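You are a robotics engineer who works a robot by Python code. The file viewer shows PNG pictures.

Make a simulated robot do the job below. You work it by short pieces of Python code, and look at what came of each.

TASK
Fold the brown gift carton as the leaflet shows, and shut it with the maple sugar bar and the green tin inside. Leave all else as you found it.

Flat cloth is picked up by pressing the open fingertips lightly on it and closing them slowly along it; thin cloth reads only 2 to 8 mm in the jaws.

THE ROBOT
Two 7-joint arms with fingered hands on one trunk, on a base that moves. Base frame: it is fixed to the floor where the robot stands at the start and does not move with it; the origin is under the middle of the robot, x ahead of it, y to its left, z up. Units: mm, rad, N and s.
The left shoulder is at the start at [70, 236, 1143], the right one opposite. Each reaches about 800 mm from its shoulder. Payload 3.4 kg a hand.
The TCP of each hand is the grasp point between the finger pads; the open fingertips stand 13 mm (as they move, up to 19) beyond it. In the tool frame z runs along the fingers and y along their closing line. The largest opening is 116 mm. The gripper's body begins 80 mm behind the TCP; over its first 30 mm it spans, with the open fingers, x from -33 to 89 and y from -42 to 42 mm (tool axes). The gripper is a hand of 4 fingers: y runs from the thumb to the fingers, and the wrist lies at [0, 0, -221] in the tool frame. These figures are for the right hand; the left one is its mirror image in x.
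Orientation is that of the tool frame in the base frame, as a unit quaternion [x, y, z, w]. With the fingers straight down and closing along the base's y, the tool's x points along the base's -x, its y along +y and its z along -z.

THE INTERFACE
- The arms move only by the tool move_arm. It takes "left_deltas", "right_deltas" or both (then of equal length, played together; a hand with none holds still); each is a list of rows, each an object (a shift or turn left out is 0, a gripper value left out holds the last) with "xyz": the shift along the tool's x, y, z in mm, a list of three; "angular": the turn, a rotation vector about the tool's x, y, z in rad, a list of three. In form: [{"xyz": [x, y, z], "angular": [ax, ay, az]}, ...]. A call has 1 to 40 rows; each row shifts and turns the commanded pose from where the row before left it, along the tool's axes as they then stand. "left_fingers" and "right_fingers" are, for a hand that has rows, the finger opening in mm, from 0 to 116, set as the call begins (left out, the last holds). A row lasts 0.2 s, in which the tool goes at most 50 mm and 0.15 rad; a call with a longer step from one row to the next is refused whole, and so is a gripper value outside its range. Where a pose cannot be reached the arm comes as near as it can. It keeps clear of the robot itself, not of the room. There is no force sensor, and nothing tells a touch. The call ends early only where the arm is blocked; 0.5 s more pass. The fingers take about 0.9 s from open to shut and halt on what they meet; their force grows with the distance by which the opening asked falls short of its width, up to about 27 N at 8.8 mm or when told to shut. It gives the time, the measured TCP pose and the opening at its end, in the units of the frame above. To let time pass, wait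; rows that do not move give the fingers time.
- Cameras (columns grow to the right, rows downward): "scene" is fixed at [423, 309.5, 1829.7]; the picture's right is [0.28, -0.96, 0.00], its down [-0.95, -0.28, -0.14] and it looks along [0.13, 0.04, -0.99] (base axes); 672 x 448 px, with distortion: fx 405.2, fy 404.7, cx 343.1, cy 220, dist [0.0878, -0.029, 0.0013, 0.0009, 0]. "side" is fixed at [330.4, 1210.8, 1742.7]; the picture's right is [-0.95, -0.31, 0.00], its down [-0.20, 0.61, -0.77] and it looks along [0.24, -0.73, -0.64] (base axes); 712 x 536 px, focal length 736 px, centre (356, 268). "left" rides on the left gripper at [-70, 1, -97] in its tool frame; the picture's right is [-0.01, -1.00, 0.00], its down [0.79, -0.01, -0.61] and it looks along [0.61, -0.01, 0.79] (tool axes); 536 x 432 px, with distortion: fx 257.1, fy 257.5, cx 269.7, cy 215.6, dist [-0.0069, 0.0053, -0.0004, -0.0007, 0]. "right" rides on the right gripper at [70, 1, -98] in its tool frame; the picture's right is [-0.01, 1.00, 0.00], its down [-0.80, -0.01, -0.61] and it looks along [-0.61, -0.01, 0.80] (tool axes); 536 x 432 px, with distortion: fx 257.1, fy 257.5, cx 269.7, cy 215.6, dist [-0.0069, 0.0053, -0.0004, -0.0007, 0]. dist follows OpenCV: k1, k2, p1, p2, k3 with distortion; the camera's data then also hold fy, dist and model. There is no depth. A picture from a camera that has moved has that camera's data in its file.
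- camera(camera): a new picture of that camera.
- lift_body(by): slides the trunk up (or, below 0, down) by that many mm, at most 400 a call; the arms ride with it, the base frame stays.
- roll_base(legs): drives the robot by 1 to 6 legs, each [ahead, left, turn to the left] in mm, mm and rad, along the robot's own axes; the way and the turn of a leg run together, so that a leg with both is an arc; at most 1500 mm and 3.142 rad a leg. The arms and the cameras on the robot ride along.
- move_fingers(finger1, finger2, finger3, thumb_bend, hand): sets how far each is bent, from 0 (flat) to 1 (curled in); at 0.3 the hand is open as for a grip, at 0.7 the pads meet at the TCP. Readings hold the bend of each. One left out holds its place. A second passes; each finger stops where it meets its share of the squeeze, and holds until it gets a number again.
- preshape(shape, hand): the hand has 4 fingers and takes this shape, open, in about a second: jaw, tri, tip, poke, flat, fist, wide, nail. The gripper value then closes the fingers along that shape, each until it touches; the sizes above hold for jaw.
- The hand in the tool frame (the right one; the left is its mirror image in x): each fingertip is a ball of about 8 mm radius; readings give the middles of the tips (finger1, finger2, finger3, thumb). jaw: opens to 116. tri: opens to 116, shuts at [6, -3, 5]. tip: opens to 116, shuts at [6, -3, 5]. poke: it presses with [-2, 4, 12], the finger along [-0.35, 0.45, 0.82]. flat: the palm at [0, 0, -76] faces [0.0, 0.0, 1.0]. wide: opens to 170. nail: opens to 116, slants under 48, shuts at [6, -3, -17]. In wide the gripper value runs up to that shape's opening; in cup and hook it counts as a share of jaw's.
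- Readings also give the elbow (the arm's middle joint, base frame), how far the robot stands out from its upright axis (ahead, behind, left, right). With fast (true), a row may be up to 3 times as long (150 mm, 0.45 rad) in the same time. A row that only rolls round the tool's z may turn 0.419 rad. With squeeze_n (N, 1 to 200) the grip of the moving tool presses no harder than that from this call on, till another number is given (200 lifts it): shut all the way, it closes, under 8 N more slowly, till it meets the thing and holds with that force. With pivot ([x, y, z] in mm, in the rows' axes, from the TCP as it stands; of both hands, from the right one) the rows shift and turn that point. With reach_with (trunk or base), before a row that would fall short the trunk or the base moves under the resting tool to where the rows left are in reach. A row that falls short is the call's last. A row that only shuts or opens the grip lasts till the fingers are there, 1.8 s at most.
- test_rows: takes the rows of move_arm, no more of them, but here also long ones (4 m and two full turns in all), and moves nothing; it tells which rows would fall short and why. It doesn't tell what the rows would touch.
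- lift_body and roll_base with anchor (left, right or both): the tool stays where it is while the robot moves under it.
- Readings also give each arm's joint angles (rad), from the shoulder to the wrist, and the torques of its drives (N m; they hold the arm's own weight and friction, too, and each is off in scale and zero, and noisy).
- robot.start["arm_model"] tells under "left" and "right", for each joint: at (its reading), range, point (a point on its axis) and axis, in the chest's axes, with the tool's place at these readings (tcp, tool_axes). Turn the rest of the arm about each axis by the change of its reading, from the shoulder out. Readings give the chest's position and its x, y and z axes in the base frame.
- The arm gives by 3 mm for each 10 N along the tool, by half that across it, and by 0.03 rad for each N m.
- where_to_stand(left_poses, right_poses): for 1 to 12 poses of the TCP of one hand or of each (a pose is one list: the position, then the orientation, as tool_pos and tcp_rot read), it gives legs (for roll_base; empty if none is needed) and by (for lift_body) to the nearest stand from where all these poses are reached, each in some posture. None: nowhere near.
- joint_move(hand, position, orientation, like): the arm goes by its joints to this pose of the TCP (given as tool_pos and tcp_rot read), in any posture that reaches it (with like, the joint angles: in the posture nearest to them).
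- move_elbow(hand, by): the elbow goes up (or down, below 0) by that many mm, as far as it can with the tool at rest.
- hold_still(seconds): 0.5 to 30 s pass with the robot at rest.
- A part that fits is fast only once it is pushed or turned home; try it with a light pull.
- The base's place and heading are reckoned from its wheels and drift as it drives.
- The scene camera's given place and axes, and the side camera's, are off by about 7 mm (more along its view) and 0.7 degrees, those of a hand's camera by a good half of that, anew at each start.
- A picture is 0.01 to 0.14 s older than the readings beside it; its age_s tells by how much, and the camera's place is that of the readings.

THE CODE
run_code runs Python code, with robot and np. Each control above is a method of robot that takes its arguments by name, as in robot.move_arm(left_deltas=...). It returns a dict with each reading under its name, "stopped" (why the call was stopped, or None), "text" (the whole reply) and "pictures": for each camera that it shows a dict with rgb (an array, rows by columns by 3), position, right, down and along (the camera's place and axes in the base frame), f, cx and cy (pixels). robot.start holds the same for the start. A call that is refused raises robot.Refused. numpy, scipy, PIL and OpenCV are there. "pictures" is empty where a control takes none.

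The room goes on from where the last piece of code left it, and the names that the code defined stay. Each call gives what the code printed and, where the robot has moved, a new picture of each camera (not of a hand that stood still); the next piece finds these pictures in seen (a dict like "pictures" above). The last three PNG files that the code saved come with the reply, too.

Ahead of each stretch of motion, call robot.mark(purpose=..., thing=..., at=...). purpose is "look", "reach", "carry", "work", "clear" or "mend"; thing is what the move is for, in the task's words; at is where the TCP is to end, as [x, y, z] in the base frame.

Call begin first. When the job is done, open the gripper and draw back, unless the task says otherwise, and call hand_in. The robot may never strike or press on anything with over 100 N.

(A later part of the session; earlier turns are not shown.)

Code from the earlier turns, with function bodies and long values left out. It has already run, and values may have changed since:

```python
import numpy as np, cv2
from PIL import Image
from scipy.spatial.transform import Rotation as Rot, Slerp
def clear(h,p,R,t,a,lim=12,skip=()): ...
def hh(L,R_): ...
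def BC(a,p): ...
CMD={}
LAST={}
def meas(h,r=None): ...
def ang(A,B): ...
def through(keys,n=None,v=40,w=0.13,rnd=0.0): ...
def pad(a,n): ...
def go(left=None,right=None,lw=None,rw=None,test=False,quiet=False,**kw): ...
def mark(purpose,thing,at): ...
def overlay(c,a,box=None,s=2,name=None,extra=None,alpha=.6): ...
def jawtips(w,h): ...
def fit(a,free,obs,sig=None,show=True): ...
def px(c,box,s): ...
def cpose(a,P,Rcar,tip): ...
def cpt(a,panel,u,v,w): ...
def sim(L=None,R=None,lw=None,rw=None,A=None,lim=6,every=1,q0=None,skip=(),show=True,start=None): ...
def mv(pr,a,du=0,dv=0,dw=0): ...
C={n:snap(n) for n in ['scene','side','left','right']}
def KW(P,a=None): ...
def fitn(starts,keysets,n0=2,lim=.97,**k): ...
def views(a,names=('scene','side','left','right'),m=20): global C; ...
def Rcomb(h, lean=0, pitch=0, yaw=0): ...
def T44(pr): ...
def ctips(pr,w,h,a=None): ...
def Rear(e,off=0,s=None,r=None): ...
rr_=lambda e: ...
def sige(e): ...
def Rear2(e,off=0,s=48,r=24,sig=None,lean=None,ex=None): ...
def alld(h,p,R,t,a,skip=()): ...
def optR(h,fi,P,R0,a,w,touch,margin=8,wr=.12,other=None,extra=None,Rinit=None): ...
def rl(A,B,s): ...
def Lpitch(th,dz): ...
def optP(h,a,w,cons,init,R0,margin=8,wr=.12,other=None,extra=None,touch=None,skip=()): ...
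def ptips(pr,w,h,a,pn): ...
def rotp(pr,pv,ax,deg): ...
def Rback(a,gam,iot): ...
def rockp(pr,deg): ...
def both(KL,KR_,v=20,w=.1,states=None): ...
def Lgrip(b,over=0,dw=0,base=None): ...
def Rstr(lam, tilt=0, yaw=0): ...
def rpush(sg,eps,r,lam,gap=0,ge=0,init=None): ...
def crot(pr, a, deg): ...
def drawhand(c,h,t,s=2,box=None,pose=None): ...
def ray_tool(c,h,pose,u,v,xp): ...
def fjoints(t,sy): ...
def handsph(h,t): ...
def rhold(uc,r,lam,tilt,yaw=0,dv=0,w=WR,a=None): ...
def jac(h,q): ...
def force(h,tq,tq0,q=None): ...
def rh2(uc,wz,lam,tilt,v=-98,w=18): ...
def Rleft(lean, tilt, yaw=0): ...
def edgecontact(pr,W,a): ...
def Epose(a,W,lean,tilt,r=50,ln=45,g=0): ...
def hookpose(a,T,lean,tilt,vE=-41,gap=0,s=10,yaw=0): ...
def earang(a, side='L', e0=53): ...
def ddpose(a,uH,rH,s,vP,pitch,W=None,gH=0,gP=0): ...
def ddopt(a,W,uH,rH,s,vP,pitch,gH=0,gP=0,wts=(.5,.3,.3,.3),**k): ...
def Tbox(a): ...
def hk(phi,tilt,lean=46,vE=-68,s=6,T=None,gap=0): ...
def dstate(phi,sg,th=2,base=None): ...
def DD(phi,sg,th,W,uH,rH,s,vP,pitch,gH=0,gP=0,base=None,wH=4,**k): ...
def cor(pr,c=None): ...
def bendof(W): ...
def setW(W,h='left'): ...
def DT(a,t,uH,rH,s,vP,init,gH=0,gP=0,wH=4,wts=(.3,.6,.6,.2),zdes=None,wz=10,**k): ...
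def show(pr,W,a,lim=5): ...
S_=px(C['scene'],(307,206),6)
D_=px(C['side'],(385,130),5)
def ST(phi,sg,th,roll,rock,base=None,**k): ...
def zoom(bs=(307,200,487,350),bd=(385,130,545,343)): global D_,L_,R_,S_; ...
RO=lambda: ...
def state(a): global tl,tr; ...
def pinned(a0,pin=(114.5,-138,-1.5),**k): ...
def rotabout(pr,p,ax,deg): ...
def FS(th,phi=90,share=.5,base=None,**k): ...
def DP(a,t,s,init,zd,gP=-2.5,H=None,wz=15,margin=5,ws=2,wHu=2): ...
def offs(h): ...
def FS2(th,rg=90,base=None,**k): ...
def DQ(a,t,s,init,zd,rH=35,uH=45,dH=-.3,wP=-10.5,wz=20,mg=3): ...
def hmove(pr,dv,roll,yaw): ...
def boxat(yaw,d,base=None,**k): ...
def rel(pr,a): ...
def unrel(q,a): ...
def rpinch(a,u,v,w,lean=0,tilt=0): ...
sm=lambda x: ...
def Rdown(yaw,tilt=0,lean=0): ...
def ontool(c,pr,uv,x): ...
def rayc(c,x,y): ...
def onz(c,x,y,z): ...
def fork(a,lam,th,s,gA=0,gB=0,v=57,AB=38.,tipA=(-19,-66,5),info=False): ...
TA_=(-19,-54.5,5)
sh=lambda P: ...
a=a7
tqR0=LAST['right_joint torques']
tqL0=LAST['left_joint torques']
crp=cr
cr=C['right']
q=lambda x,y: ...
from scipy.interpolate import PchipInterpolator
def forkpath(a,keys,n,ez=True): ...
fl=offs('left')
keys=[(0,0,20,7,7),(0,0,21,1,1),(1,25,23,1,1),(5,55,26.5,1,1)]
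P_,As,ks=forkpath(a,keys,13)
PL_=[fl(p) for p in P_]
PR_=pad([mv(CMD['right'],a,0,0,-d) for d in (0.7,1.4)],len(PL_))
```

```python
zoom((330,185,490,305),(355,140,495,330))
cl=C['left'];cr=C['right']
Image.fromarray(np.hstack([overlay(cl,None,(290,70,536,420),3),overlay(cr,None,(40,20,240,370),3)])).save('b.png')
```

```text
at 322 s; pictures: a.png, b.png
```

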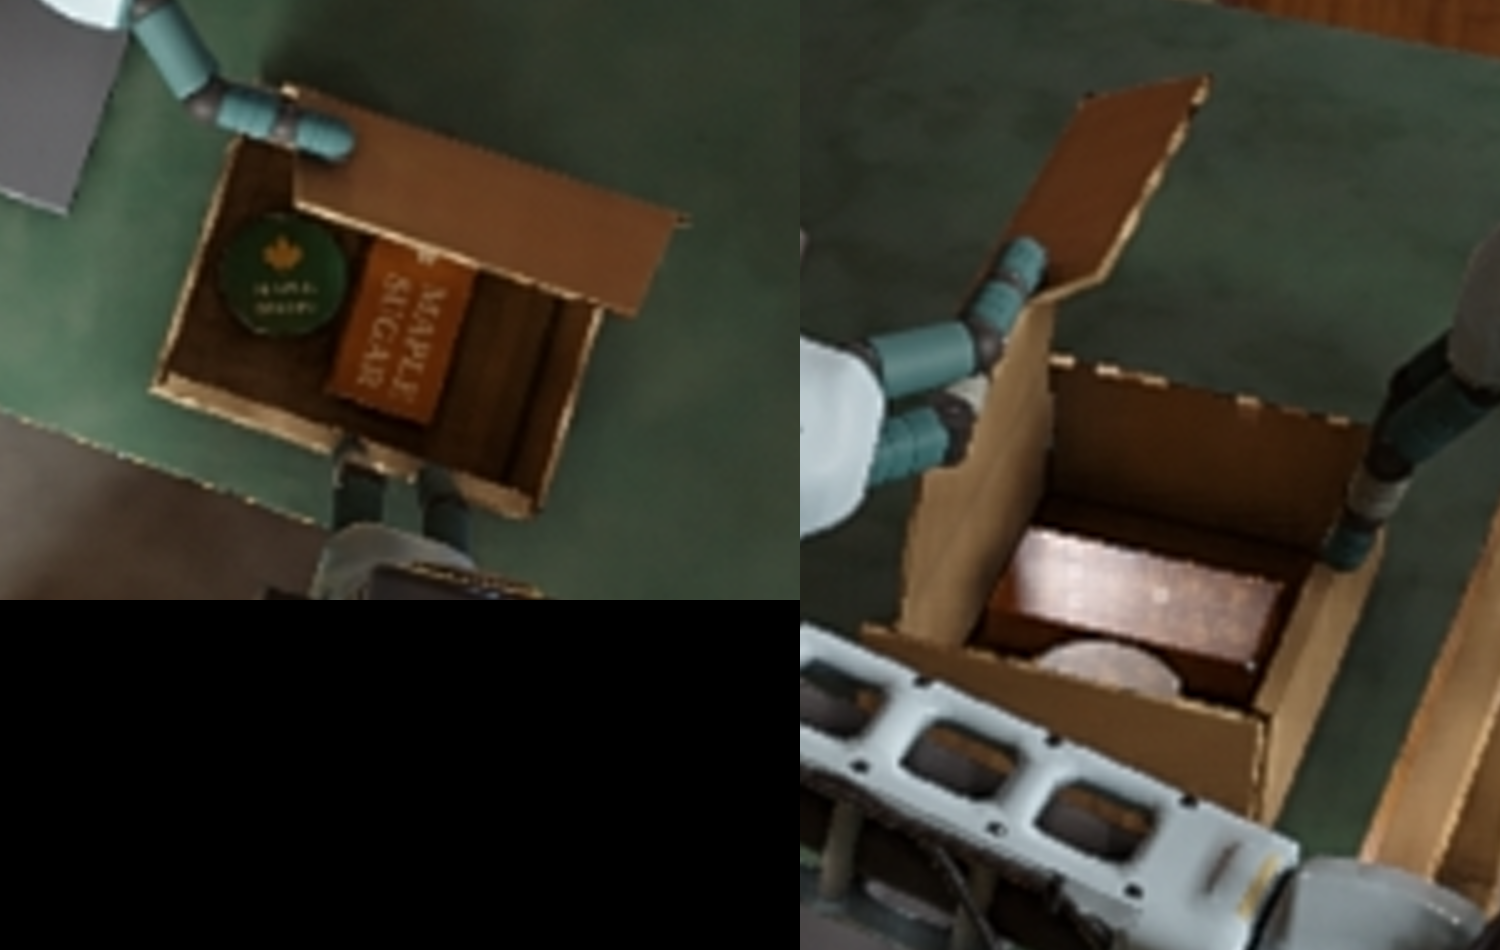

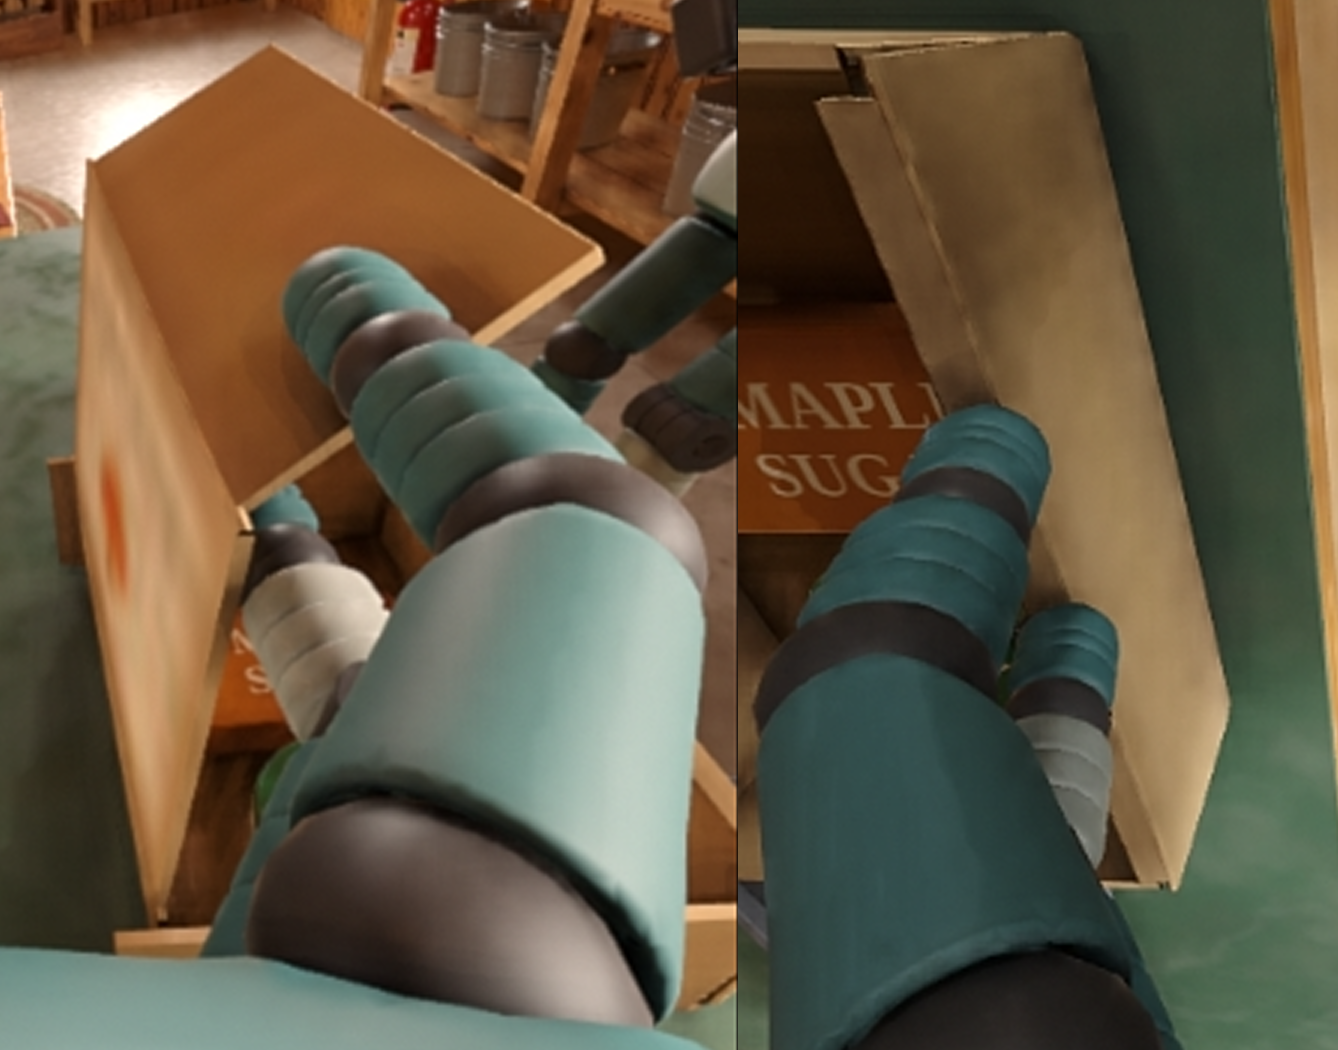

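```python
Lq=px(cl,(290,70),3);Rq=px(cr,(40-738/3,20),3)
obs=[Lq(('tuck',372,-66,-3),272,44),Lq(('tuck',372,66,-3),598,246),Lq(('tuck',372,66,0),604,263),Lq(('lid',317.5,83,-3),238,533),Lq(('lid',317.5,-83,-3),88,160),
Lq(('sL',145,150,0),115,931),Lq(('sR',145,-150,0),48,459),Lq(('lid',195,83,-3),148,915),
Rq(('front',-2,-88.5,-3),1083,50),Rq(('front',-2,88.5,-3),1230,705),Rq(('front',-65,88.5,-3),1178,888),Rq(('front',-65,-88.5,-3),868,58),
S_(('front',-65,88.5,-1.5),152,390),S_(('front',-65,-88.5,-1.5),536,516),S_(('tuck',372,66,-1.5),296,204),S_(('tuck',372,-66,-1.5),635,315),S_(('lid',317.5,-83,-1.5),690,218),S_(('lid',317.5,83,-1.5),283,85),
D_(('sL',145,150,-1.5),863,627),D_(('front',-65,88.5,-1.5),1270,714),D_(('tuck',372,-66,-1.5),1211,76),D_(('tuck',372,66,-1.5),1104,276)]
a8=fit(As[-1],['x','y','yaw','lid','tuck','back'],obs)
a8r=fit(As[-1],['x','y','yaw','lid','tuck','back','roll','rock','z'],obs)
tl=np.array(LAST['left_fingertips'])
print(ptips(meas('left'),tl,'left',a8,'tuck'),ptips(meas('left'),tl,'left',a8,'lid'),clear('left',*meas('left'),tl,a8,6))
```

```text
{'x': '462.7+-0.6', 'y': '183.6+-0.6', 'yaw': '-2.5+-0.1', 'lid': '10.3+-0.7', 'tuck': '54.4+-0.6', 'back': '86.7+-0.5'} cam shifts [-0.5  0.6  1.   1.3  0.2  1.5 -0.   0.1 -0.  -0.  -0.2  0.2]
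[(('tuck', 372, -66, -3), [-0.5, -0.3]), (('tuck', 372, 66, -3), [0.2, 0.1]), (('tuck', 372, 66, 0), [0.0, 0.1]), (('lid', 317.5, 83, -3), [0.3, 1.2]), (('lid', 317.5, -83, -3), [-0.8, -0.1]), (('sL', 145, 150, 0), [-0.2, -0.7]), (('sR', 145, -150, 0), [-0.0, 1.0]), (('lid', 195, 83, -3), [0.0, -2.3]), (('front', -2, -88.5, -3), [-4.6, -5.8]), (('front', -2, 88.5, -3), [-0.9, 0.9]), (('front', -65, 88.5, -3), [0.2, -0.1]), (('front', -65, -88.5, -3), [1.8, 0.2]), (('front', -65, 88.5, -1.5), [0.6, -0.3]), (('front', -65, -88.5, -1.5), [0.5, 0.6]), (('tuck', 372, 66, -1.5), [-0.4, -0.1]), (('tuck', 372, -66, -1.5), [-0.3, 0.2]), (('lid', 317.5, -83, -1.5), [0.3, -0.1]), (('lid', 317.5, 83, -1.5), [-0.2, -0.3]), (('sL', 145, 150, -1.5), [-0.9, -0.2]), (('front', -65, 88.5, -1.5), [1.2, 2.7]), (('tuck', 372, -66, -1.5), [0.2, -0.2]), (('tuck', 372, 66, -1.5), [-0.5, 0.4])]
{'x': '460.5+-0.9', 'y': '184.4+-0.7', 'yaw': '-2.6+-0.1', 'lid': '12.4+-0.9', 'tuck': '54.8+-0.6', 'back': '86.6+-0.5', 'roll': '0.2+-0.1', 'rock': '-2.1+-0.6', 'z': '861.5+-1.0'} cam shifts [-0.6  0.6  0.8  1.8 -0.3 -3.8 -0.1  0.1 -0.1 -0.  -0.2  0.1]
[(('tuck', 372, -66, -3), [-0.3, 0.3]), (('tuck', 372, 66, -3), [0.3, -0.2]), (('tuck', 372, 66, 0), [0.0, -0.1]), (('lid', 317.5, 83, -3), [0.1, 0.4]), (('lid', 317.5, -83, -3), [-0.7, 0.2]), (('sL', 145, 150, 0), [-0.2, -0.1]), (('sR', 145, -150, 0), [0.1, 1.6]), (('lid', 195, 83, -3), [0.0, -1.9]), (('front', -2, -88.5, -3), [-1.2, -5.3]), (('front', -2, 88.5, -3), [0.6, 1.3]), (('front', -65, 88.5, -3), [-0.9, 0.3]), (('front', -65, -88.5, -3), [0.9, 0.2]), (('front', -65, 88.5, -1.5), [0.5, -0.5]), (('front', -65, -88.5, -1.5), [0.7, 0.6]), (('tuck', 372, 66, -1.5), [-0.3, -0.1]), (('tuck', 372, -66, -1.5), [-0.3, 0.3]), (('lid', 317.5, -83, -1.5), [0.3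, -0.0]), (('lid', 317.5, 83, -1.5), [-0.2, -0.4]), (('sL', 145, 150, -1.5), [-1.1, -0.1]), (('front', -65, 88.5, -1.5), [1.2, 0.4]), (('tuck', 372, -66, -1.5), [0.2, -0.1]), (('tuck', 372, 66, -1.5), [-0.5, 0.3])]
[[259.3  60.3 -83.2]
 [235.2  60.  -54.2]
 [321.6  59.1  16.3]
 [344.2  58.  -14.1]] [[350.7  60.3 -96.5]
 [313.1  60.  -99.3]
 [306.   59.1  12. ]
 [343.9  58.   12.7]] ['lid:f3t 4.0(in)', 'tuck:f4m 2.4(out)']
at 322 s; pictures: none, as the robot has not moved
```

```python
p,R=meas('right');tr=np.array(LAST['right_fingertips'])
qq=lambda x,y:(40+(x-738)/3,20+y/3)
for w in (62.5,64):
    E=np.array([onz(cr,*qq(x,y),861.5+w) for x,y in [(818,102),(878,98),(1140,882),(1165,880),(990,385),(945,405)]])
    print(w,[BC(a8,e).round(1).tolist() for e in E])
print([BC(a8,p+R@t).round(1).tolist() for t in tr[2:]])
for x,y in [(986,466),(1068,652)]:
    o,v=rayc(cr,*qq(x,y));o=R.T@(o-p);v=R.T@v;print((o+v*(5-o[2])/v[2]).round(1))
print(force('left',LAST['left_joint torques'],tqL0))
print(LAST['chest position'])
```

```text
62.5 [[5.2, -83.9, 62.5], [-2.3, -84.3, 62.5], [6.0, 87.9, 62.5], [-0.8, 86.8, 62.5], [-3.0, -47.7, 62.5], [5.1, -44.4, 62.5]]
64 [[4.2, -84.0, 64.0], [-3.3, -84.4, 64.0], [4.9, 85.4, 64.0], [-1.8, 84.3, 64.0], [-3.9, -48.3, 64.0], [4.1, -45.1, 64.0]]
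[[-4.4, -1.0, 71.1], [-2.4, -38.8, 69.9]]
[ 18.  -67.8   5. ]
[-19.9 -66.9   5. ]
(array([ 1.7, -1.2,  2.2]), array([ 251., -165., -160.]), array([ 0.5, -0.3,  0.1, -0.3, -0. , -0. , -0. ]))
[44.4, 151.3, 1172.1]
at 322 s; pictures: none, as the robot has not moved
```

```python
a=a8
k0=(10.3,54.4,26.7,3.1,2.2)
F_=fork(a,*k0,tipA=TA_);p,R=meas('left');print(F_[0]-p,Rot.from_matrix(F_[1]@R.T).as_rotvec()*57.3)
keys=[k0,(17,77,29,3,2.5),(29,96,31,2.8,3),(44,104,31,2.6,4),(57,106,31,2.6,5)]
P_,As,ks=forkpath(a,keys,15)
print(cpt(As[-1],'tuck',372,0,-3),cpt(As[-1],'lid',194,0,0))
sim(L=P_,R=[meas('right')]*len(P_),lw=93,rw=116,A=As,lim=3,every=2,skip=())
fl=offs('left');PL_=[fl(p) for p in P_]
go(left=PL_,test=True);
```

```text
[-0.1 -2.2  0.4] [ 0.4 -0.  -1.2]
[14.1  0.  85.4] [134.    0.   61.1]
 0 L q[0.9 0.4 -0.5 1.0 2.2 -1.5 -0.1] ['lid:f3m 1.8(in)', 'tuck:f4m 2.4(out)'] R q[1.7 0.3 -1.8 1.9 -1.5 1.4 1.7] ['front:f4t -0.9(out)', 'ridge:f4t -0.9(out)', 'inner:f4t 1.6(in)', 'eR:f4t 2.0(out)']
 2 L q[0.9 0.4 -0.5 1.1 2.2 -1.5 -0.2] ['lid:f3m 1.8(in)', 'tuck:f4m 2.4(out)'] R q[1.7 0.3 -1.8 1.9 -1.5 1.4 1.7] ['front:f4t -0.9(out)', 'ridge:f4t -0.9(out)', 'inner:f4t 1.6(in)', 'eR:f4t 2.0(out)']
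 4 L q[0.8 0.5 -0.4 1.2 2.2 -1.4 -0.4] ['lid:f3m 2.0(in)', 'tuck:f4m 2.5(out)'] R q[1.7 0.3 -1.8 1.9 -1.5 1.4 1.7] ['front:f4t -0.9(out)', 'ridge:f4t -0.9(out)', 'inner:f4t 1.6(in)', 'eR:f4t 2.0(out)']
 6 L q[0.7 0.5 -0.4 1.3 2.2 -1.4 -0.5] ['lid:f3m 2.2(in)', 'tuck:f4m 2.5(out)'] R q[1.7 0.3 -1.8 1.9 -1.5 1.4 1.7] ['front:f4t -0.9(out)', 'ridge:f4t -0.9(out)', 'inner:f4t 1.6(in)', 'eR:f4t 2.0(out)']
 8 L q[0.6 0.5 -0.3 1.4 2.2 -1.4 -0.7] ['lid:f3m 2.5(in)', 'tuck:f4m 2.6(out)'] R q[1.7 0.3 -1.8 1.9 -1.5 1.4 1.7] ['front:f4t -0.9(out)', 'ridge:f4t -0.9(out)', 'inner:f4t 1.6(in)', 'eR:f4t 2.0(out)']
10 L q[0.5 0.5 -0.3 1.5 2.1 -1.4 -0.9] ['tuck:f4m 2.6(out)'] R q[1.7 0.3 -1.8 1.9 -1.5 1.4 1.7] ['front:f4t -0.9(out)', 'ridge:f4t -0.9(out)', 'inner:f4t 1.6(in)', 'eR:f4t 2.0(out)']
12 L q[0.4 0.5 -0.2 1.6 2.1 -1.4 -1.0] ['tuck:f4m 2.6(out)'] R q[1.7 0.3 -1.8 1.9 -1.5 1.4 1.7] ['front:f4t -0.9(out)', 'ridge:f4t -0.9(out)', 'inner:f4t 1.6(in)', 'eR:f4t 2.0(out)']
14 L q[0.3 0.5 -0.2 1.6 2.1 -1.4 -1.2] ['tuck:f4m 2.7(out)'] R q[1.7 0.3 -1.8 1.9 -1.5 1.4 1.7] ['front:f4t -0.9(out)', 'ridge:f4t -0.9(out)', 'inner:f4t 1.6(in)', 'eR:f4t 2.0(out)']
15 rows: every row is in reach
left fingertips at the last pose, as now bent (base frame): [[491.0, 241.0, 1079.0], [529.0, 239.0, 1075.0], [517.0, 240.0, 969.0], [478.0, 243.0, 968.0]]
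at 322 s; pictures: scene, side
```

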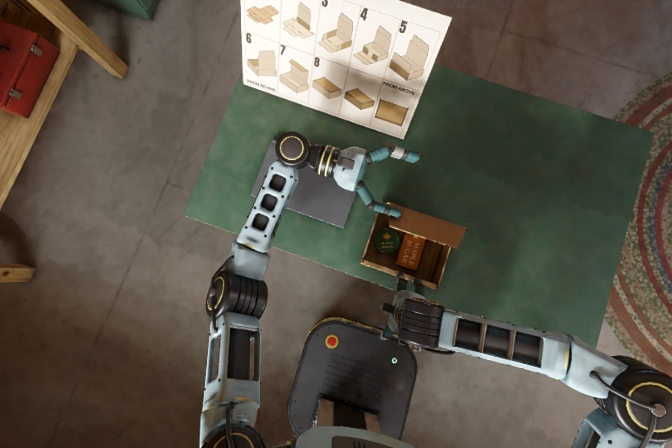

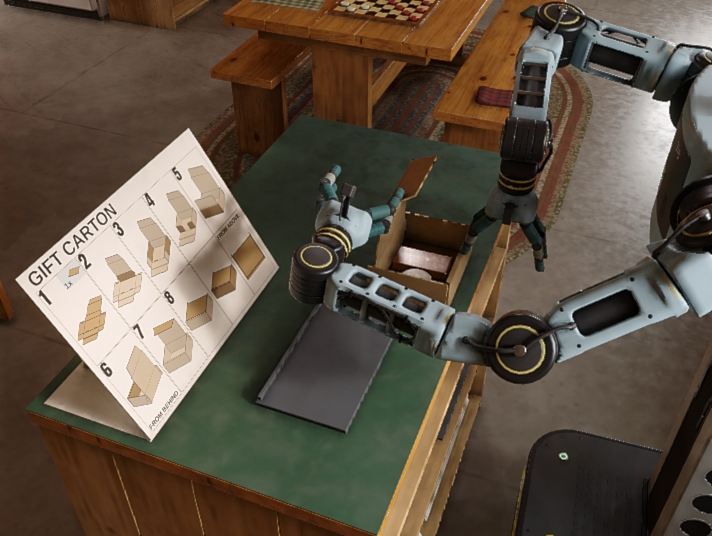

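```python
_fork=fork
def fork(a,lam,th,s,gA=0,gB=0,v=59,**k): return _fork(a,lam,th,s,gA,gB,v=v,**k)
P_,As,ks=forkpath(a,keys,16);PL_=[fl(p) for p in P_]
mark('work','tuck flap of the lid',P_[-1][0])
r=go(left=PL_)
print(force('right',LAST['right_joint torques'],tqR0),meas('left')[0]-P_[-1][0])
views(As[-1])
```

```text
t 325.7 stopped None
left [ 505.   248.2 1023. ] err (array([-1.59,  0.46, -1.19]), array([0.23, 0.1 , 0.21])) w 92.5 q [0.354, 0.555, -0.227, 1.644, 2.131, -1.381, -1.164] tq [9.43, 3.84, 3.69, 5.42, 0.51, 0.13, 0.0] 
   tips [[-19.0, 54.9, 5.2], [18.7, 55.2, 5.4], [18.9, -53.5, 4.2], [-17.6, -56.3, 4.0]] bend [0.38, 0.38, 0.38, 0.39] elbow [218.5, 523.4, 965.5]
right [391.2 166.9 935.2] err (array([0.1 , 3.02, 3.9 ]), array([ 0.08, -0.41,  0.03])) w 115.6 q [1.728, 0.279, -1.754, 1.943, -1.492, 1.384, 1.672] tq [10.79, 0.06, 5.54, 0.26, 0.1, 0.11, 0.08] 
   tips [[18.9, 66.4, 4.9], [-19.0, 65.5, 4.1], [-19.2, -65.9, 5.4], [19.6, -67.2, 4.0]] bend [0.3, 0.3, 0.3, 0.26] elbow [375.6, -135.3, 1210.9]
(array([-1.4, -0.1, -5.7]), array([ -55., -146.,  -57.]), array([ 0.6, -0.2, -0.4,  0.1,  0. , -0. ,  0. ])) [ 2.   2.4 -1.5]
scene (340, 180, 475, 308) 5.778
side (346, 171, 493, 332) 4.845
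at 326 s; pictures: scene, left, side, a.png, b.png
```

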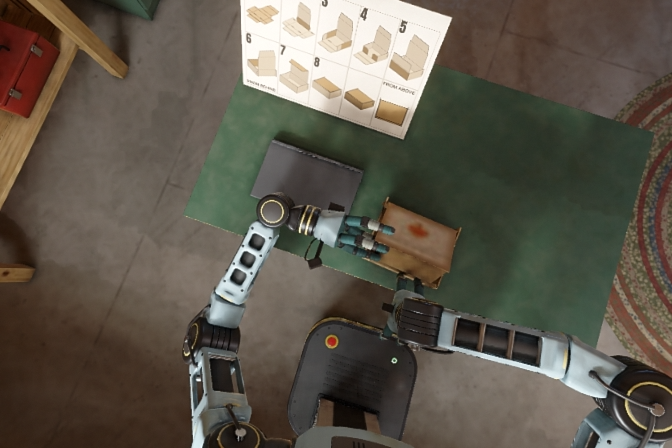

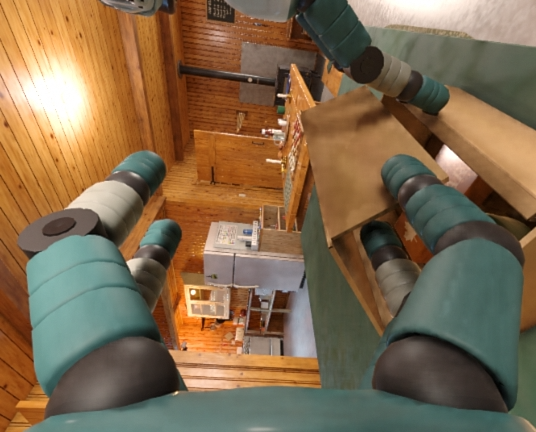

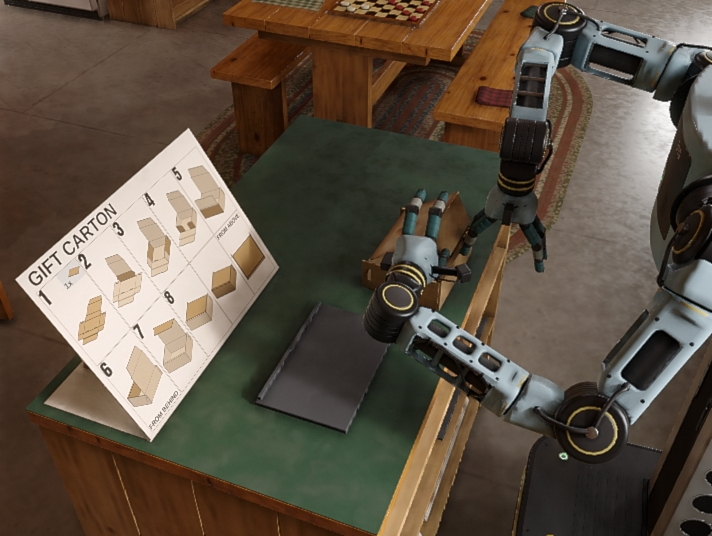

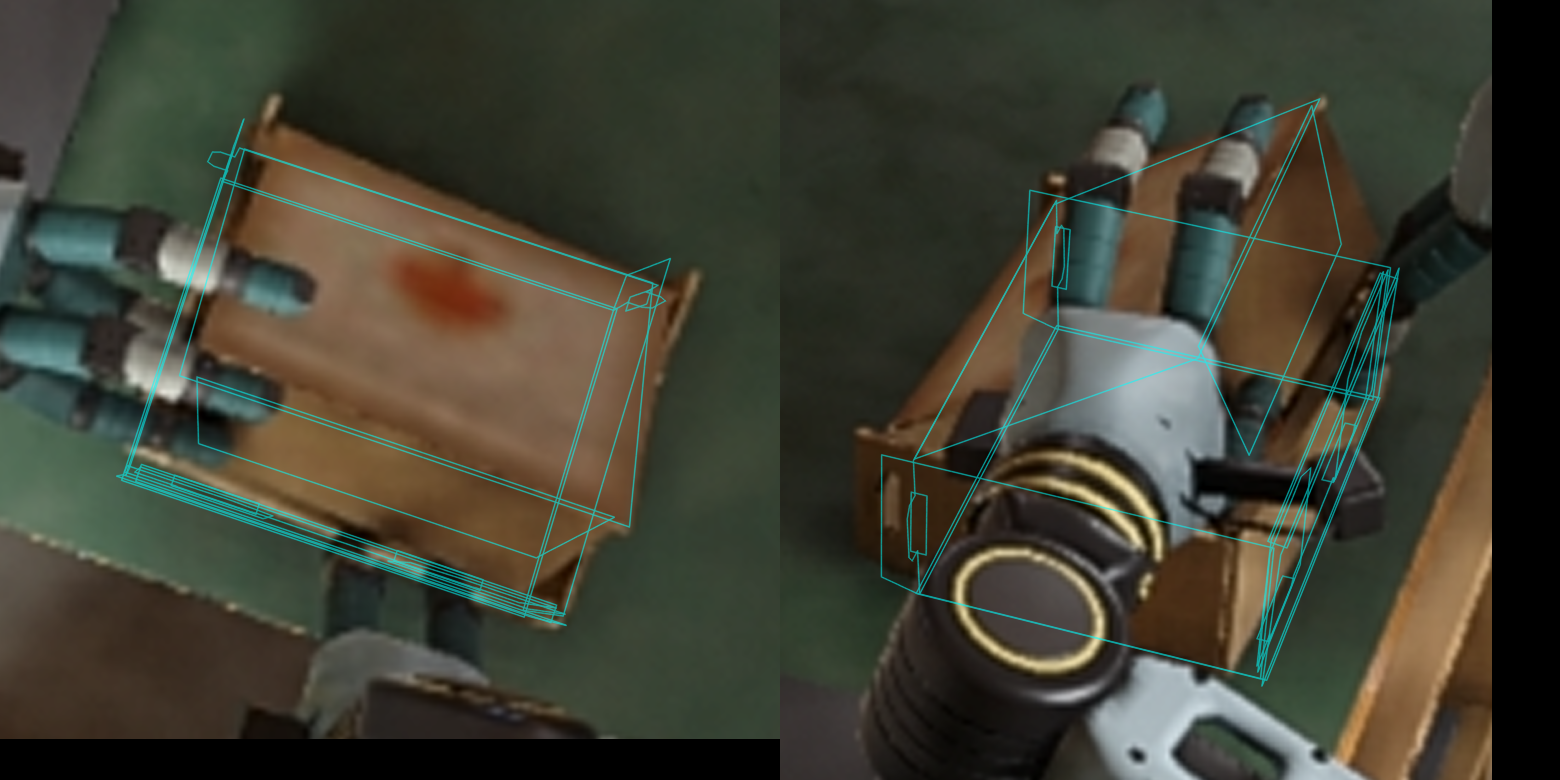

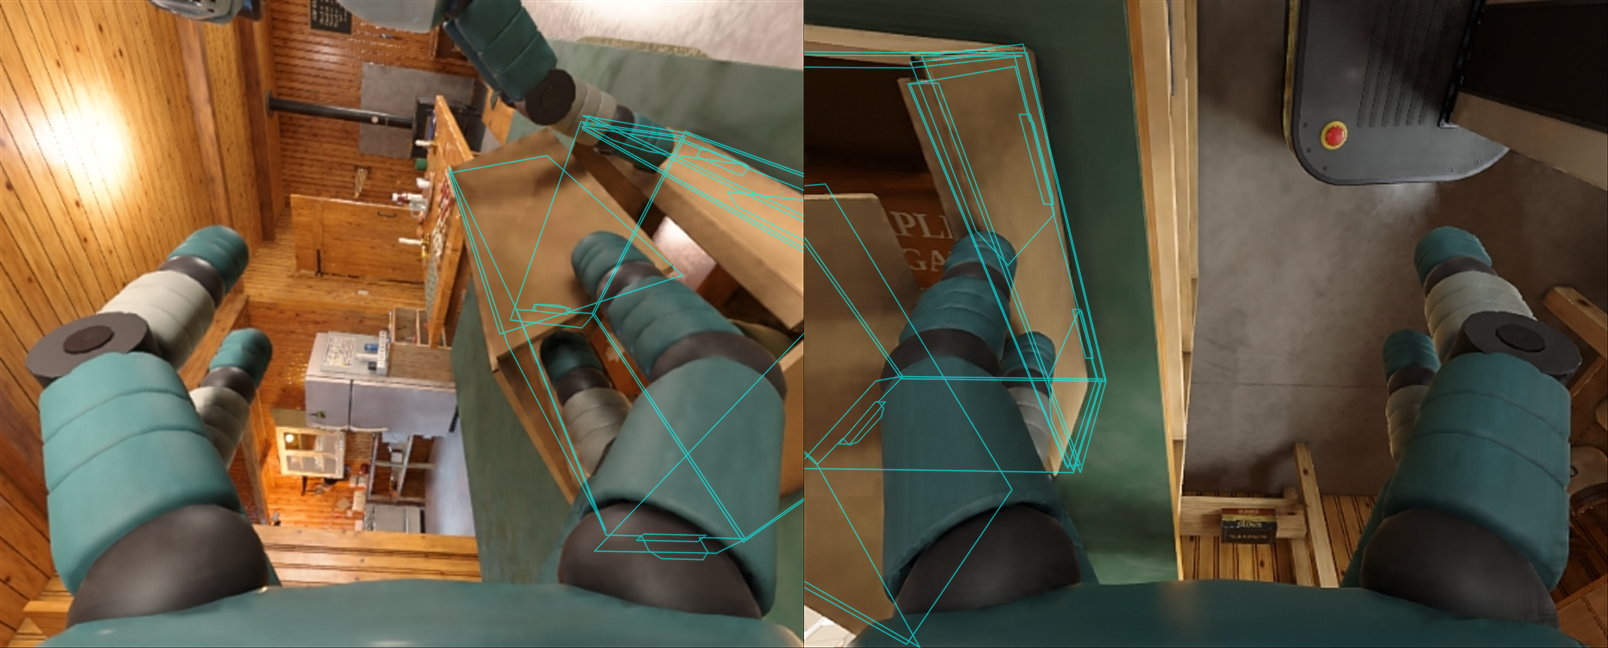

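```python
zoom((335,180,485,305),(345,170,495,330))
cl=C['left'];cr=C['right']
Image.fromarray(np.hstack([overlay(cl,None,(280,50,536,400),3),overlay(cr,None,(0,10,230,360),3)])).save('b.png')
```

```text
at 326 s; pictures: a.png, b.png
```

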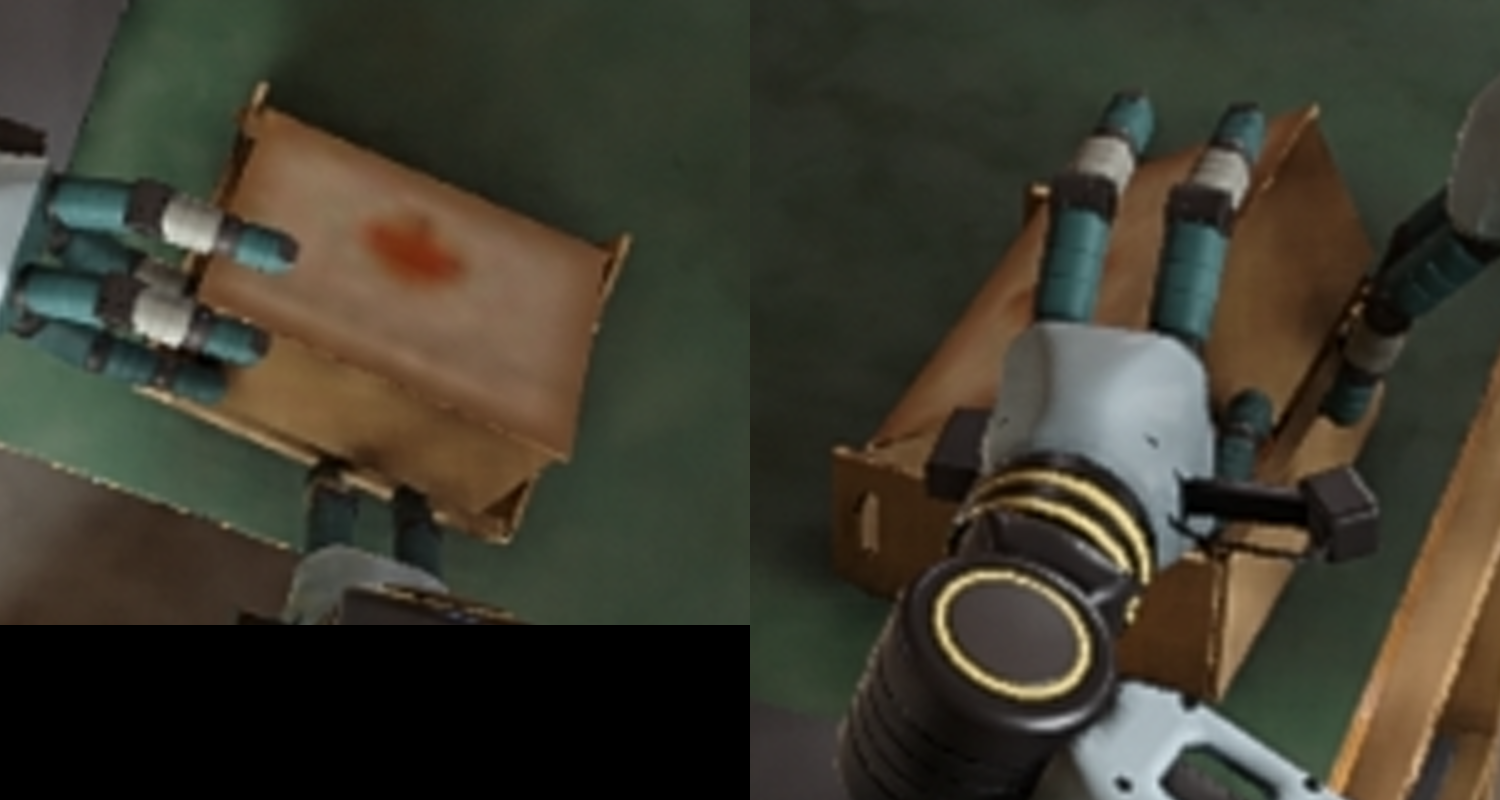

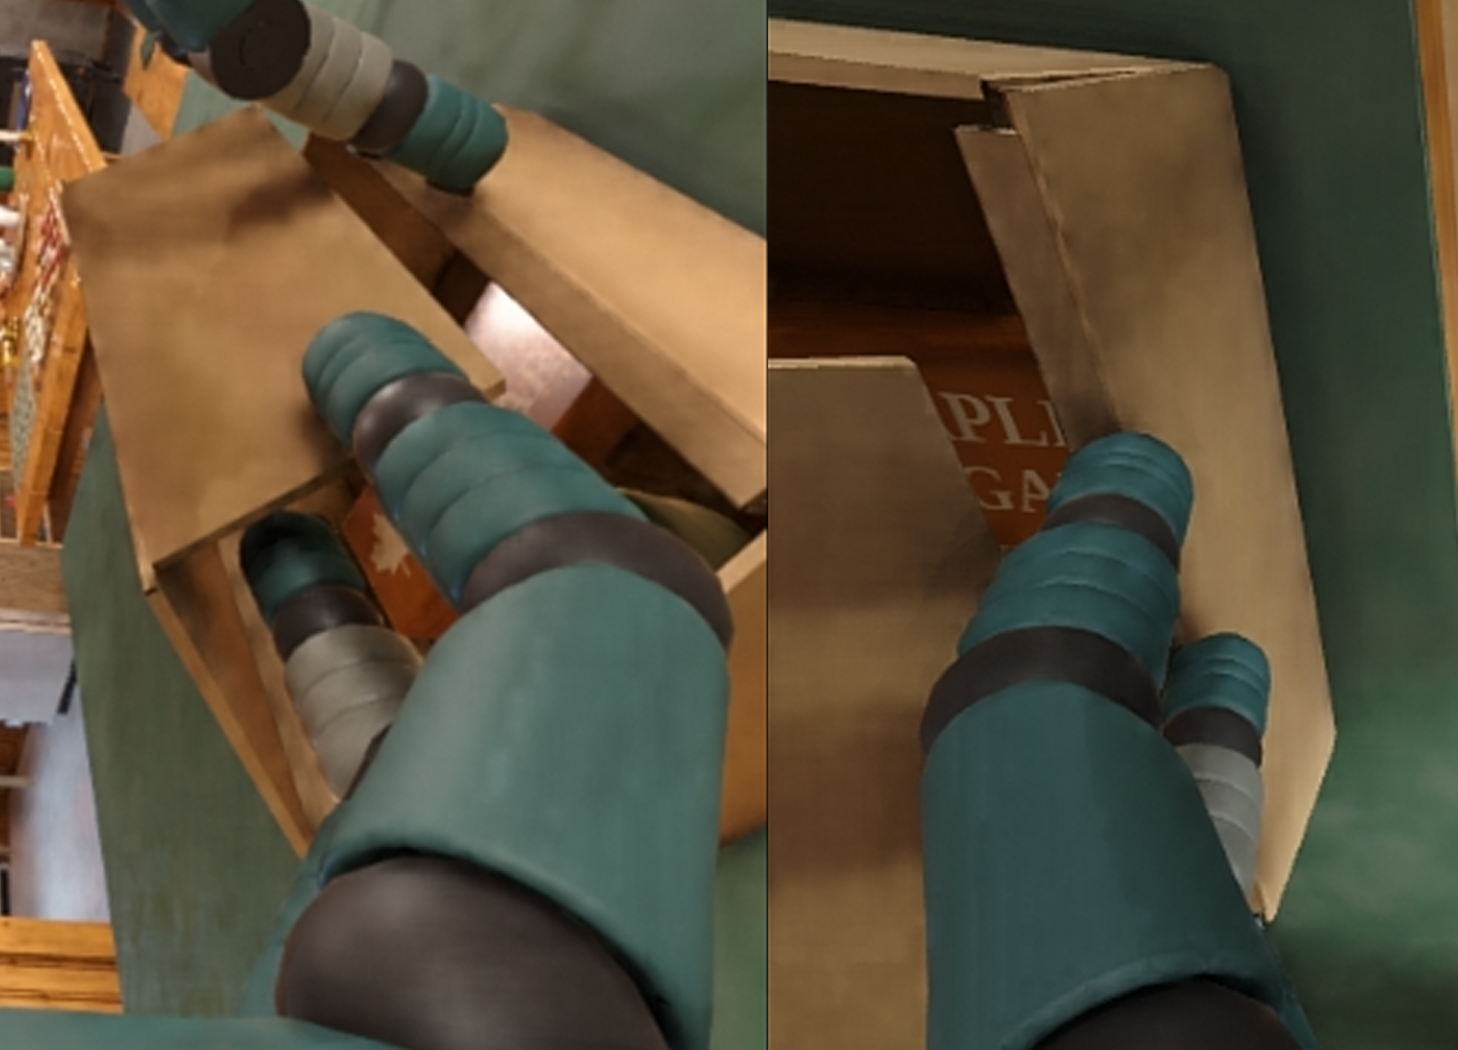

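```python
Lq=px(cl,(280,50),3);Rq=px(cr,(-768/3,10),3)
obs=[Lq(('tuck',372,-66,-3),255,104),Lq(('tuck',372,66,-3),502,379),Lq(('tuck',317.5,77,-3),152,566),Lq(('lid',317.5,83,-3),143,590),Lq(('lid',317.5,-83,-3),65,184),
Lq(('inner',-71,81.5,-3),738,510),
Rq(('front',-2,88.5,-3),1336,735),Rq(('front',-65,88.5,-3),1272,918),Rq(('front',-65,-88.5,-3),1008,92),Rq(('tuck',372,-66,-3),903,362),Rq(('inner',-71,-81.5,-3),955,128),
S_(('front',-65,88.5,-1.5),133,388),S_(('front',-65,-88.5,-1.5),509,541),S_(('lid',317.5,-83,-1.5),568,459),S_(('sL',145,150,-1.5),265,84),S_(('sR',145,-150,-1.5),628,235),S_(('lid',194,83,-1.5),268,108),
D_(('sL',145,150,-1.5),833,448),D_(('sR',145,-150,-1.5),1027,187),D_(('lid',317.5,-83,-1.5),1317,104),D_(('sL',145,90,-3),834,572)]
a9=fit(As[-1],['x','y','yaw','lid','tuck','back'],obs)
a9r=fit(a9,['x','y','yaw','lid','tuck','back','roll','rock','z','front'],obs)
tl=np.array(LAST['left_fingertips']);tr=np.array(LAST['right_fingertips'])
print(ptips(meas('left'),tl,'left',a9,'tuck')[2:],ptips(meas('left'),tl,'left',a9,'lid')[2:],clear('left',*meas('left'),tl,a9,8))
p,R=meas('right');print([BC(a9,p+R@t).round(1).tolist() for t in tr[2:]],cpt(a9,'tuck',372,0,-3))
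print(force('left',LAST['left_joint torques'],tqL0))
```

```text
{'x': '469.5+-0.6', 'y': '184.6+-0.7', 'yaw': '-7.5+-0.2', 'lid': '55.9+-1.2', 'tuck': '90.6+-0.9', 'back': '88.4+-0.8'} cam shifts [ 1.5  0.6 -1.9  0.1 -1.7  0.5 -0.   0.2 -0.1 -0.2 -0.1  0.1]
[(('tuck', 372, -66, -3), [-0.1, -1.0]), (('tuck', 372, 66, -3), [2.2, 0.4]), (('tuck', 317.5, 77, -3), [-1.8, -0.7]), (('lid', 317.5, 83, -3), [2.1, 5.8]), (('lid', 317.5, -83, -3), [-1.7, 0.6]), (('inner', -71, 81.5, -3), [-0.5, -1.0]), (('front', -2, 88.5, -3), [-0.6, -0.1]), (('front', -65, 88.5, -3), [1.0, -1.2]), (('front', -65, -88.5, -3), [8.8, -1.8]), (('tuck', 372, -66, -3), [-0.2, 0.3]), (('inner', -71, -81.5, -3), [-1.0, 7.0]), (('front', -65, 88.5, -1.5), [0.7, -1.2]), (('front', -65, -88.5, -1.5), [-0.2, 0.6]), (('lid', 317.5, -83, -1.5), [0.4, 0.4]), (('sL', 145, 150, -1.5), [0.1, -0.6]), (('sR', 145, -150, -1.5), [0.4, -0.0]), (('lid', 194, 83, -1.5), [-0.4, 0.3]), (('sL', 145, 150, -1.5), [-0.1, -0.0]), (('sR', 145, -150, -1.5), [-0.2, -0.6]), (('lid', 317.5, -83, -1.5), [0.2, 0.3]), (('sL', 145, 90, -3), [-0.5, 0.8])]
{'x': '469.4+-0.7', 'y': '185.1+-0.7', 'yaw': '-7.3+-0.1', 'lid': '56.9+-1.3', 'tuck': '90.8+-1.0', 'back': '86.8+-1.1', 'roll': '0.6+-0.2', 'rock': '0.8+-0.6', 'z': '860.8+-1.2', 'front': '90.9+-0.7'} cam shifts [ 1.   0.5 -1.7  0.1 -0.9  0.6 -0.1  0.2 -0.  -0.  -0.1  0.1]
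[(('tuck', 372, -66, -3), [0.7, -0.3]), (('tuck', 372, 66, -3), [0.7, -0.2]), (('tuck', 317.5, 77, -3), [-3.2, -2.7]), (('lid', 317.5, 83, -3), [0.5, 3.7]), (('lid', 317.5, -83, -3), [-0.8, 0.6]), (('inner', -71, 81.5, -3), [-0.4, 0.0]), (('front', -2, 88.5, -3), [0.2, 0.3]), (('front', -65, 88.5, -3), [-0.0, -1.5]), (('front', -65, -88.5, -3), [8.4, -0.5]), (('tuck', 372, -66, -3), [-0.3, -0.0]), (('inner', -71, -81.5, -3), [-0.4, 7.7]), (('front', -65, 88.5, -1.5), [1.0, -1.6]), (('front', -65, -88.5, -1.5), [-0.1, -0.0]), (('lid', 317.5, -83, -1.5), [0.8, 0.3]), (('sL', 145, 150, -1.5), [-0.2, -0.2]), (('sR', 145, -150, -1.5), [0.1, 0.3]), (('lid', 194, 83, -1.5), [-0.3, 0.1]), (('sL', 145, 150, -1.5), [0.4, -0.3]), (('sR', 145, -150, -1.5), [0.0, -0.2]), (('lid', 317.5, -83, -1.5), [-0.2, 0.5]), (('sL', 145, 90, -3), [-0.5, 0.7])]
[[336.5  64.8  21.6]
 [356.3  61.8  -9. ]] [[295.2  64.8  17.3]
 [325.6  61.8  37.4]] ['tuck:f4t -1.0(out)']
[[-11.7, -1.9, 68.8], [-6.4, -40.4, 70.1]] [-0.6  0.  91.3]
(array([-3.7,  0.6, -4.1]), array([-525.,  -28.,  974.]), array([-2.4,  0.8,  0.4,  1.2,  0.1,  0.2, -0. ]))
at 326 s; pictures: none, as the robot has not moved
```

```python
a=a9
def tframe(b):
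    o=cpt(b,'tuck',317.5,0,0);R=np.c_[cpt(b,'tuck',318.5,0,0)-o,cpt(b,'tuck',317.5,1,0)-o,cpt(b,'tuck',317.5,0,1)-o]
    return unrel((o,R),b)
def withtuck(pr,b0,b1):
    o0,R0=tframe(b0);o1,R1=tframe(b1);M=R1@R0.T;return o1+M@(pr[0]-o0),M@pr[1]
Lm=meas('left');fl=offs('left');fr=offs('right')
n=6;xs=[(lambda x:0.5*x+0.5*(3*x*x-2*x**3))((i+1)/n) for i in range(n)]
As=[dict(a,lid=a['lid']+(40-a['lid'])*x,tuck=a['tuck']+(73-a['tuck'])*x) for x in xs]
PLm=[withtuck(Lm,a,b) for b in As]
Rm=meas('right');r1=mv(Rm,a,-1,0,10);r2=rpinch(a,-64.7,-12,80)
PRm=[Rm]*4+through([Rm,r1,r2],n=5,rnd=4)
N=len(PRm);PLm=pad(PLm,N);As=pad(As,N)
sim(L=PLm,R=PRm,lw=93,rw=116,A=As,lim=12)
print([cpt(b,'tuck',372,0,-3).round(0).tolist() for b in As[:6]])
# final left pose vs right hold
bF=dict(a,lid=69,tuck=104);Ap=cpt(bF,'tuck',317.5+36.5,61,-11)
Lf=cpose(a,Ap,rel(Lm,a)[1],TA_);print(Ap,cpt(bF,'tuck',372,0,-3),clear('left',*Lf,jawtips(93,'left'),bF,9),clear('right',*rpinch(a,-64.7,-12,71),jawtips(116,'right'),bF,9),hh((*Lf,jawtips(93,'left')),(*rpinch(a,-64.7,-12,71),jawtips(116,'right'))))
```

```text
0 L q[0.4 0.6 -0.2 1.6 2.1 -1.4 -1.1] ['lid:f3t 10.9(in)', 'tuck:f4t 1.0(out)'] R q[1.7 0.3 -1.8 1.9 -1.5 1.4 1.7] ['tuck:f4m 5.7(out)', 'front:f4t -0.7(out)', 'ridge:f4t -0.7(out)', 'inner:f4t 3.8(in)', 'eR:f4t 2.9(out)']
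 1 L q[0.4 0.6 -0.3 1.6 2.1 -1.4 -1.0] ['tuck:f4t 1.0(out)'] R q[1.7 0.3 -1.8 1.9 -1.5 1.4 1.7] ['tuck:f4m 8.1(out)', 'front:f4t -0.7(out)', 'ridge:f4t -0.7(out)', 'inner:f4t 3.8(in)', 'eR:f4t 2.9(out)']
 2 L q[0.5 0.6 -0.3 1.6 2.1 -1.4 -0.9] ['tuck:f4t 1.0(out)'] R q[1.7 0.3 -1.8 1.9 -1.5 1.4 1.7] ['tuck:f4m 11.4(out)', 'front:f4t -0.7(out)', 'ridge:f4t -0.7(out)', 'inner:f4t 3.8(in)', 'eR:f4t 2.9(out)']
 3 L q[0.5 0.6 -0.3 1.5 2.2 -1.4 -0.7] ['tuck:f4t 1.0(out)'] R q[1.7 0.3 -1.8 1.9 -1.5 1.4 1.7] ['front:f4t -0.7(out)', 'ridge:f4t -0.7(out)', 'inner:f4t 3.8(in)', 'eR:f4t 2.9(out)']
 4 L q[0.6 0.6 -0.4 1.5 2.2 -1.4 -0.6] ['tuck:f4t 1.0(out)'] R q[1.7 0.3 -1.7 1.9 -1.5 1.4 1.7] ['front:f4t 4.3(out)', 'ridge:f4t 4.3(out)', 'inner:f4t 7.4(in)', 'eR:f4t 7.0(out)']
 5 L q[0.6 0.6 -0.4 1.5 2.2 -1.4 -0.6] ['tuck:f4t 1.0(out)'] R q[1.7 0.3 -1.7 1.9 -1.5 1.4 1.7] ['front:f4t 6.8(out)', 'ridge:f4t 6.8(out)', 'inner:f4t 8.3(in)', 'eR:f4t 9.6(out)']
 6 L q[0.6 0.6 -0.4 1.5 2.2 -1.4 -0.6] ['tuck:f4t 1.0(out)'] R q[1.7 0.2 -1.7 1.9 -1.5 1.4 1.7] ['front:f4t 8.6(in)', 'ridge:f4t 8.4(out)', 'inner:f4t 9.0(in)', 'eR:f4t 11.5(out)']
 7 L q[0.6 0.6 -0.4 1.5 2.2 -1.4 -0.6] ['tuck:f4t 1.0(out)'] R q[1.7 0.2 -1.7 1.9 -1.5 1.4 1.7] ['front:f3t 9.1(in)', 'ridge:f4t 8.3(out)', 'inner:f4t 8.4(in)']
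 8 L q[0.6 0.6 -0.4 1.5 2.2 -1.4 -0.6] ['tuck:f4t 1.0(out)'] R q[1.7 0.2 -1.7 1.8 -1.4 1.4 1.7] ['tuck:f4p 11.8(in)', 'front:f3t 9.6(in)', 'ridge:f3t 8.3(out)', 'inner:f4t 8.3(in)']
[[-1.0, 0.0, 97.0], [-1.0, 0.0, 106.0], [-1.0, 0.0, 116.0], [1.0, 0.0, 126.0], [3.0, 0.0, 135.0], [5.0, 0.0, 141.0]]
[ 3.  61.  75.5] [ 8.2  0.  56.5] ['tuck:f4t 1.0(out)', 'sL:f3m -3.0(in)', 'eL:f4m 2.8(in)', 'front:f4m 2.9(in)', 'ridge:f4m 1.4(out)', 'inner:f4m 1.4(in)'] ['tuck:f3t 2.0(out)', 'front:f3t 1.2(in)', 'ridge:f3t -0.7(out)', 'inner:f4t -0.6(in)', 'eR:f4t 5.7(in)'] (38.0, 'f4t', 'f3d')
at 326 s; pictures: none, as the robot has not moved
```

```python
mark('mend','hold on the carton (front ridge)',r2[0])
r=go(left=[fl(p) for p in PLm],right=[CMD['right']]*4+[fr(p) for p in PRm[4:]])
print(meas('left')[0]-PLm[-1][0],meas('right')[0]-r2[0])
tqR0=LAST['right_joint torques']
views(As[-1])
```

```text
t 328.0 stopped None
left [ 542.6  242.4 1048.8] err (array([-3.16, -0.21,  1.5 ]), array([-0.12, -0.03, -0.17])) w 92.4 q [0.59, 0.583, -0.384, 1.487, 2.18, -1.379, -0.572] tq [11.46, 3.11, 4.37, 5.06, 0.65, 0.1, 0.01] 
   tips [[-19.0, 54.9, 5.2], [18.7, 55.2, 5.4], [18.9, -53.5, 4.2], [-18.5, -54.0, 3.8]] bend [0.38, 0.38, 0.38, 0.39] elbow [267.7, 527.4, 994.3]
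right [402.8 179.2 945.6] err (array([-0.87,  1.09,  3.  ]), array([-0.14,  0.01, -0.04])) w 115.5 q [1.731, 0.225, -1.731, 1.847, -1.447, 1.412, 1.728] tq [12.87, -0.14, 8.1, -0.62, -0.02, 0.15, 0.05] 
   tips [[18.9, 66.4, 4.9], [-19.0, 65.5, 4.1], [-18.7, -65.0, 4.2], [18.6, -66.4, 4.6]] bend [0.3, 0.3, 0.3, 0.27] elbow [381.5, -121.3, 1211.2]
[-1.6 -0.7  2.7] [-1.  -1.9 -0.9]
scene (341, 176, 480, 308) 5.612
side (341, 156, 493, 330) 4.483
at 328 s; pictures: scene, right, left, side, a.png, b.png
```

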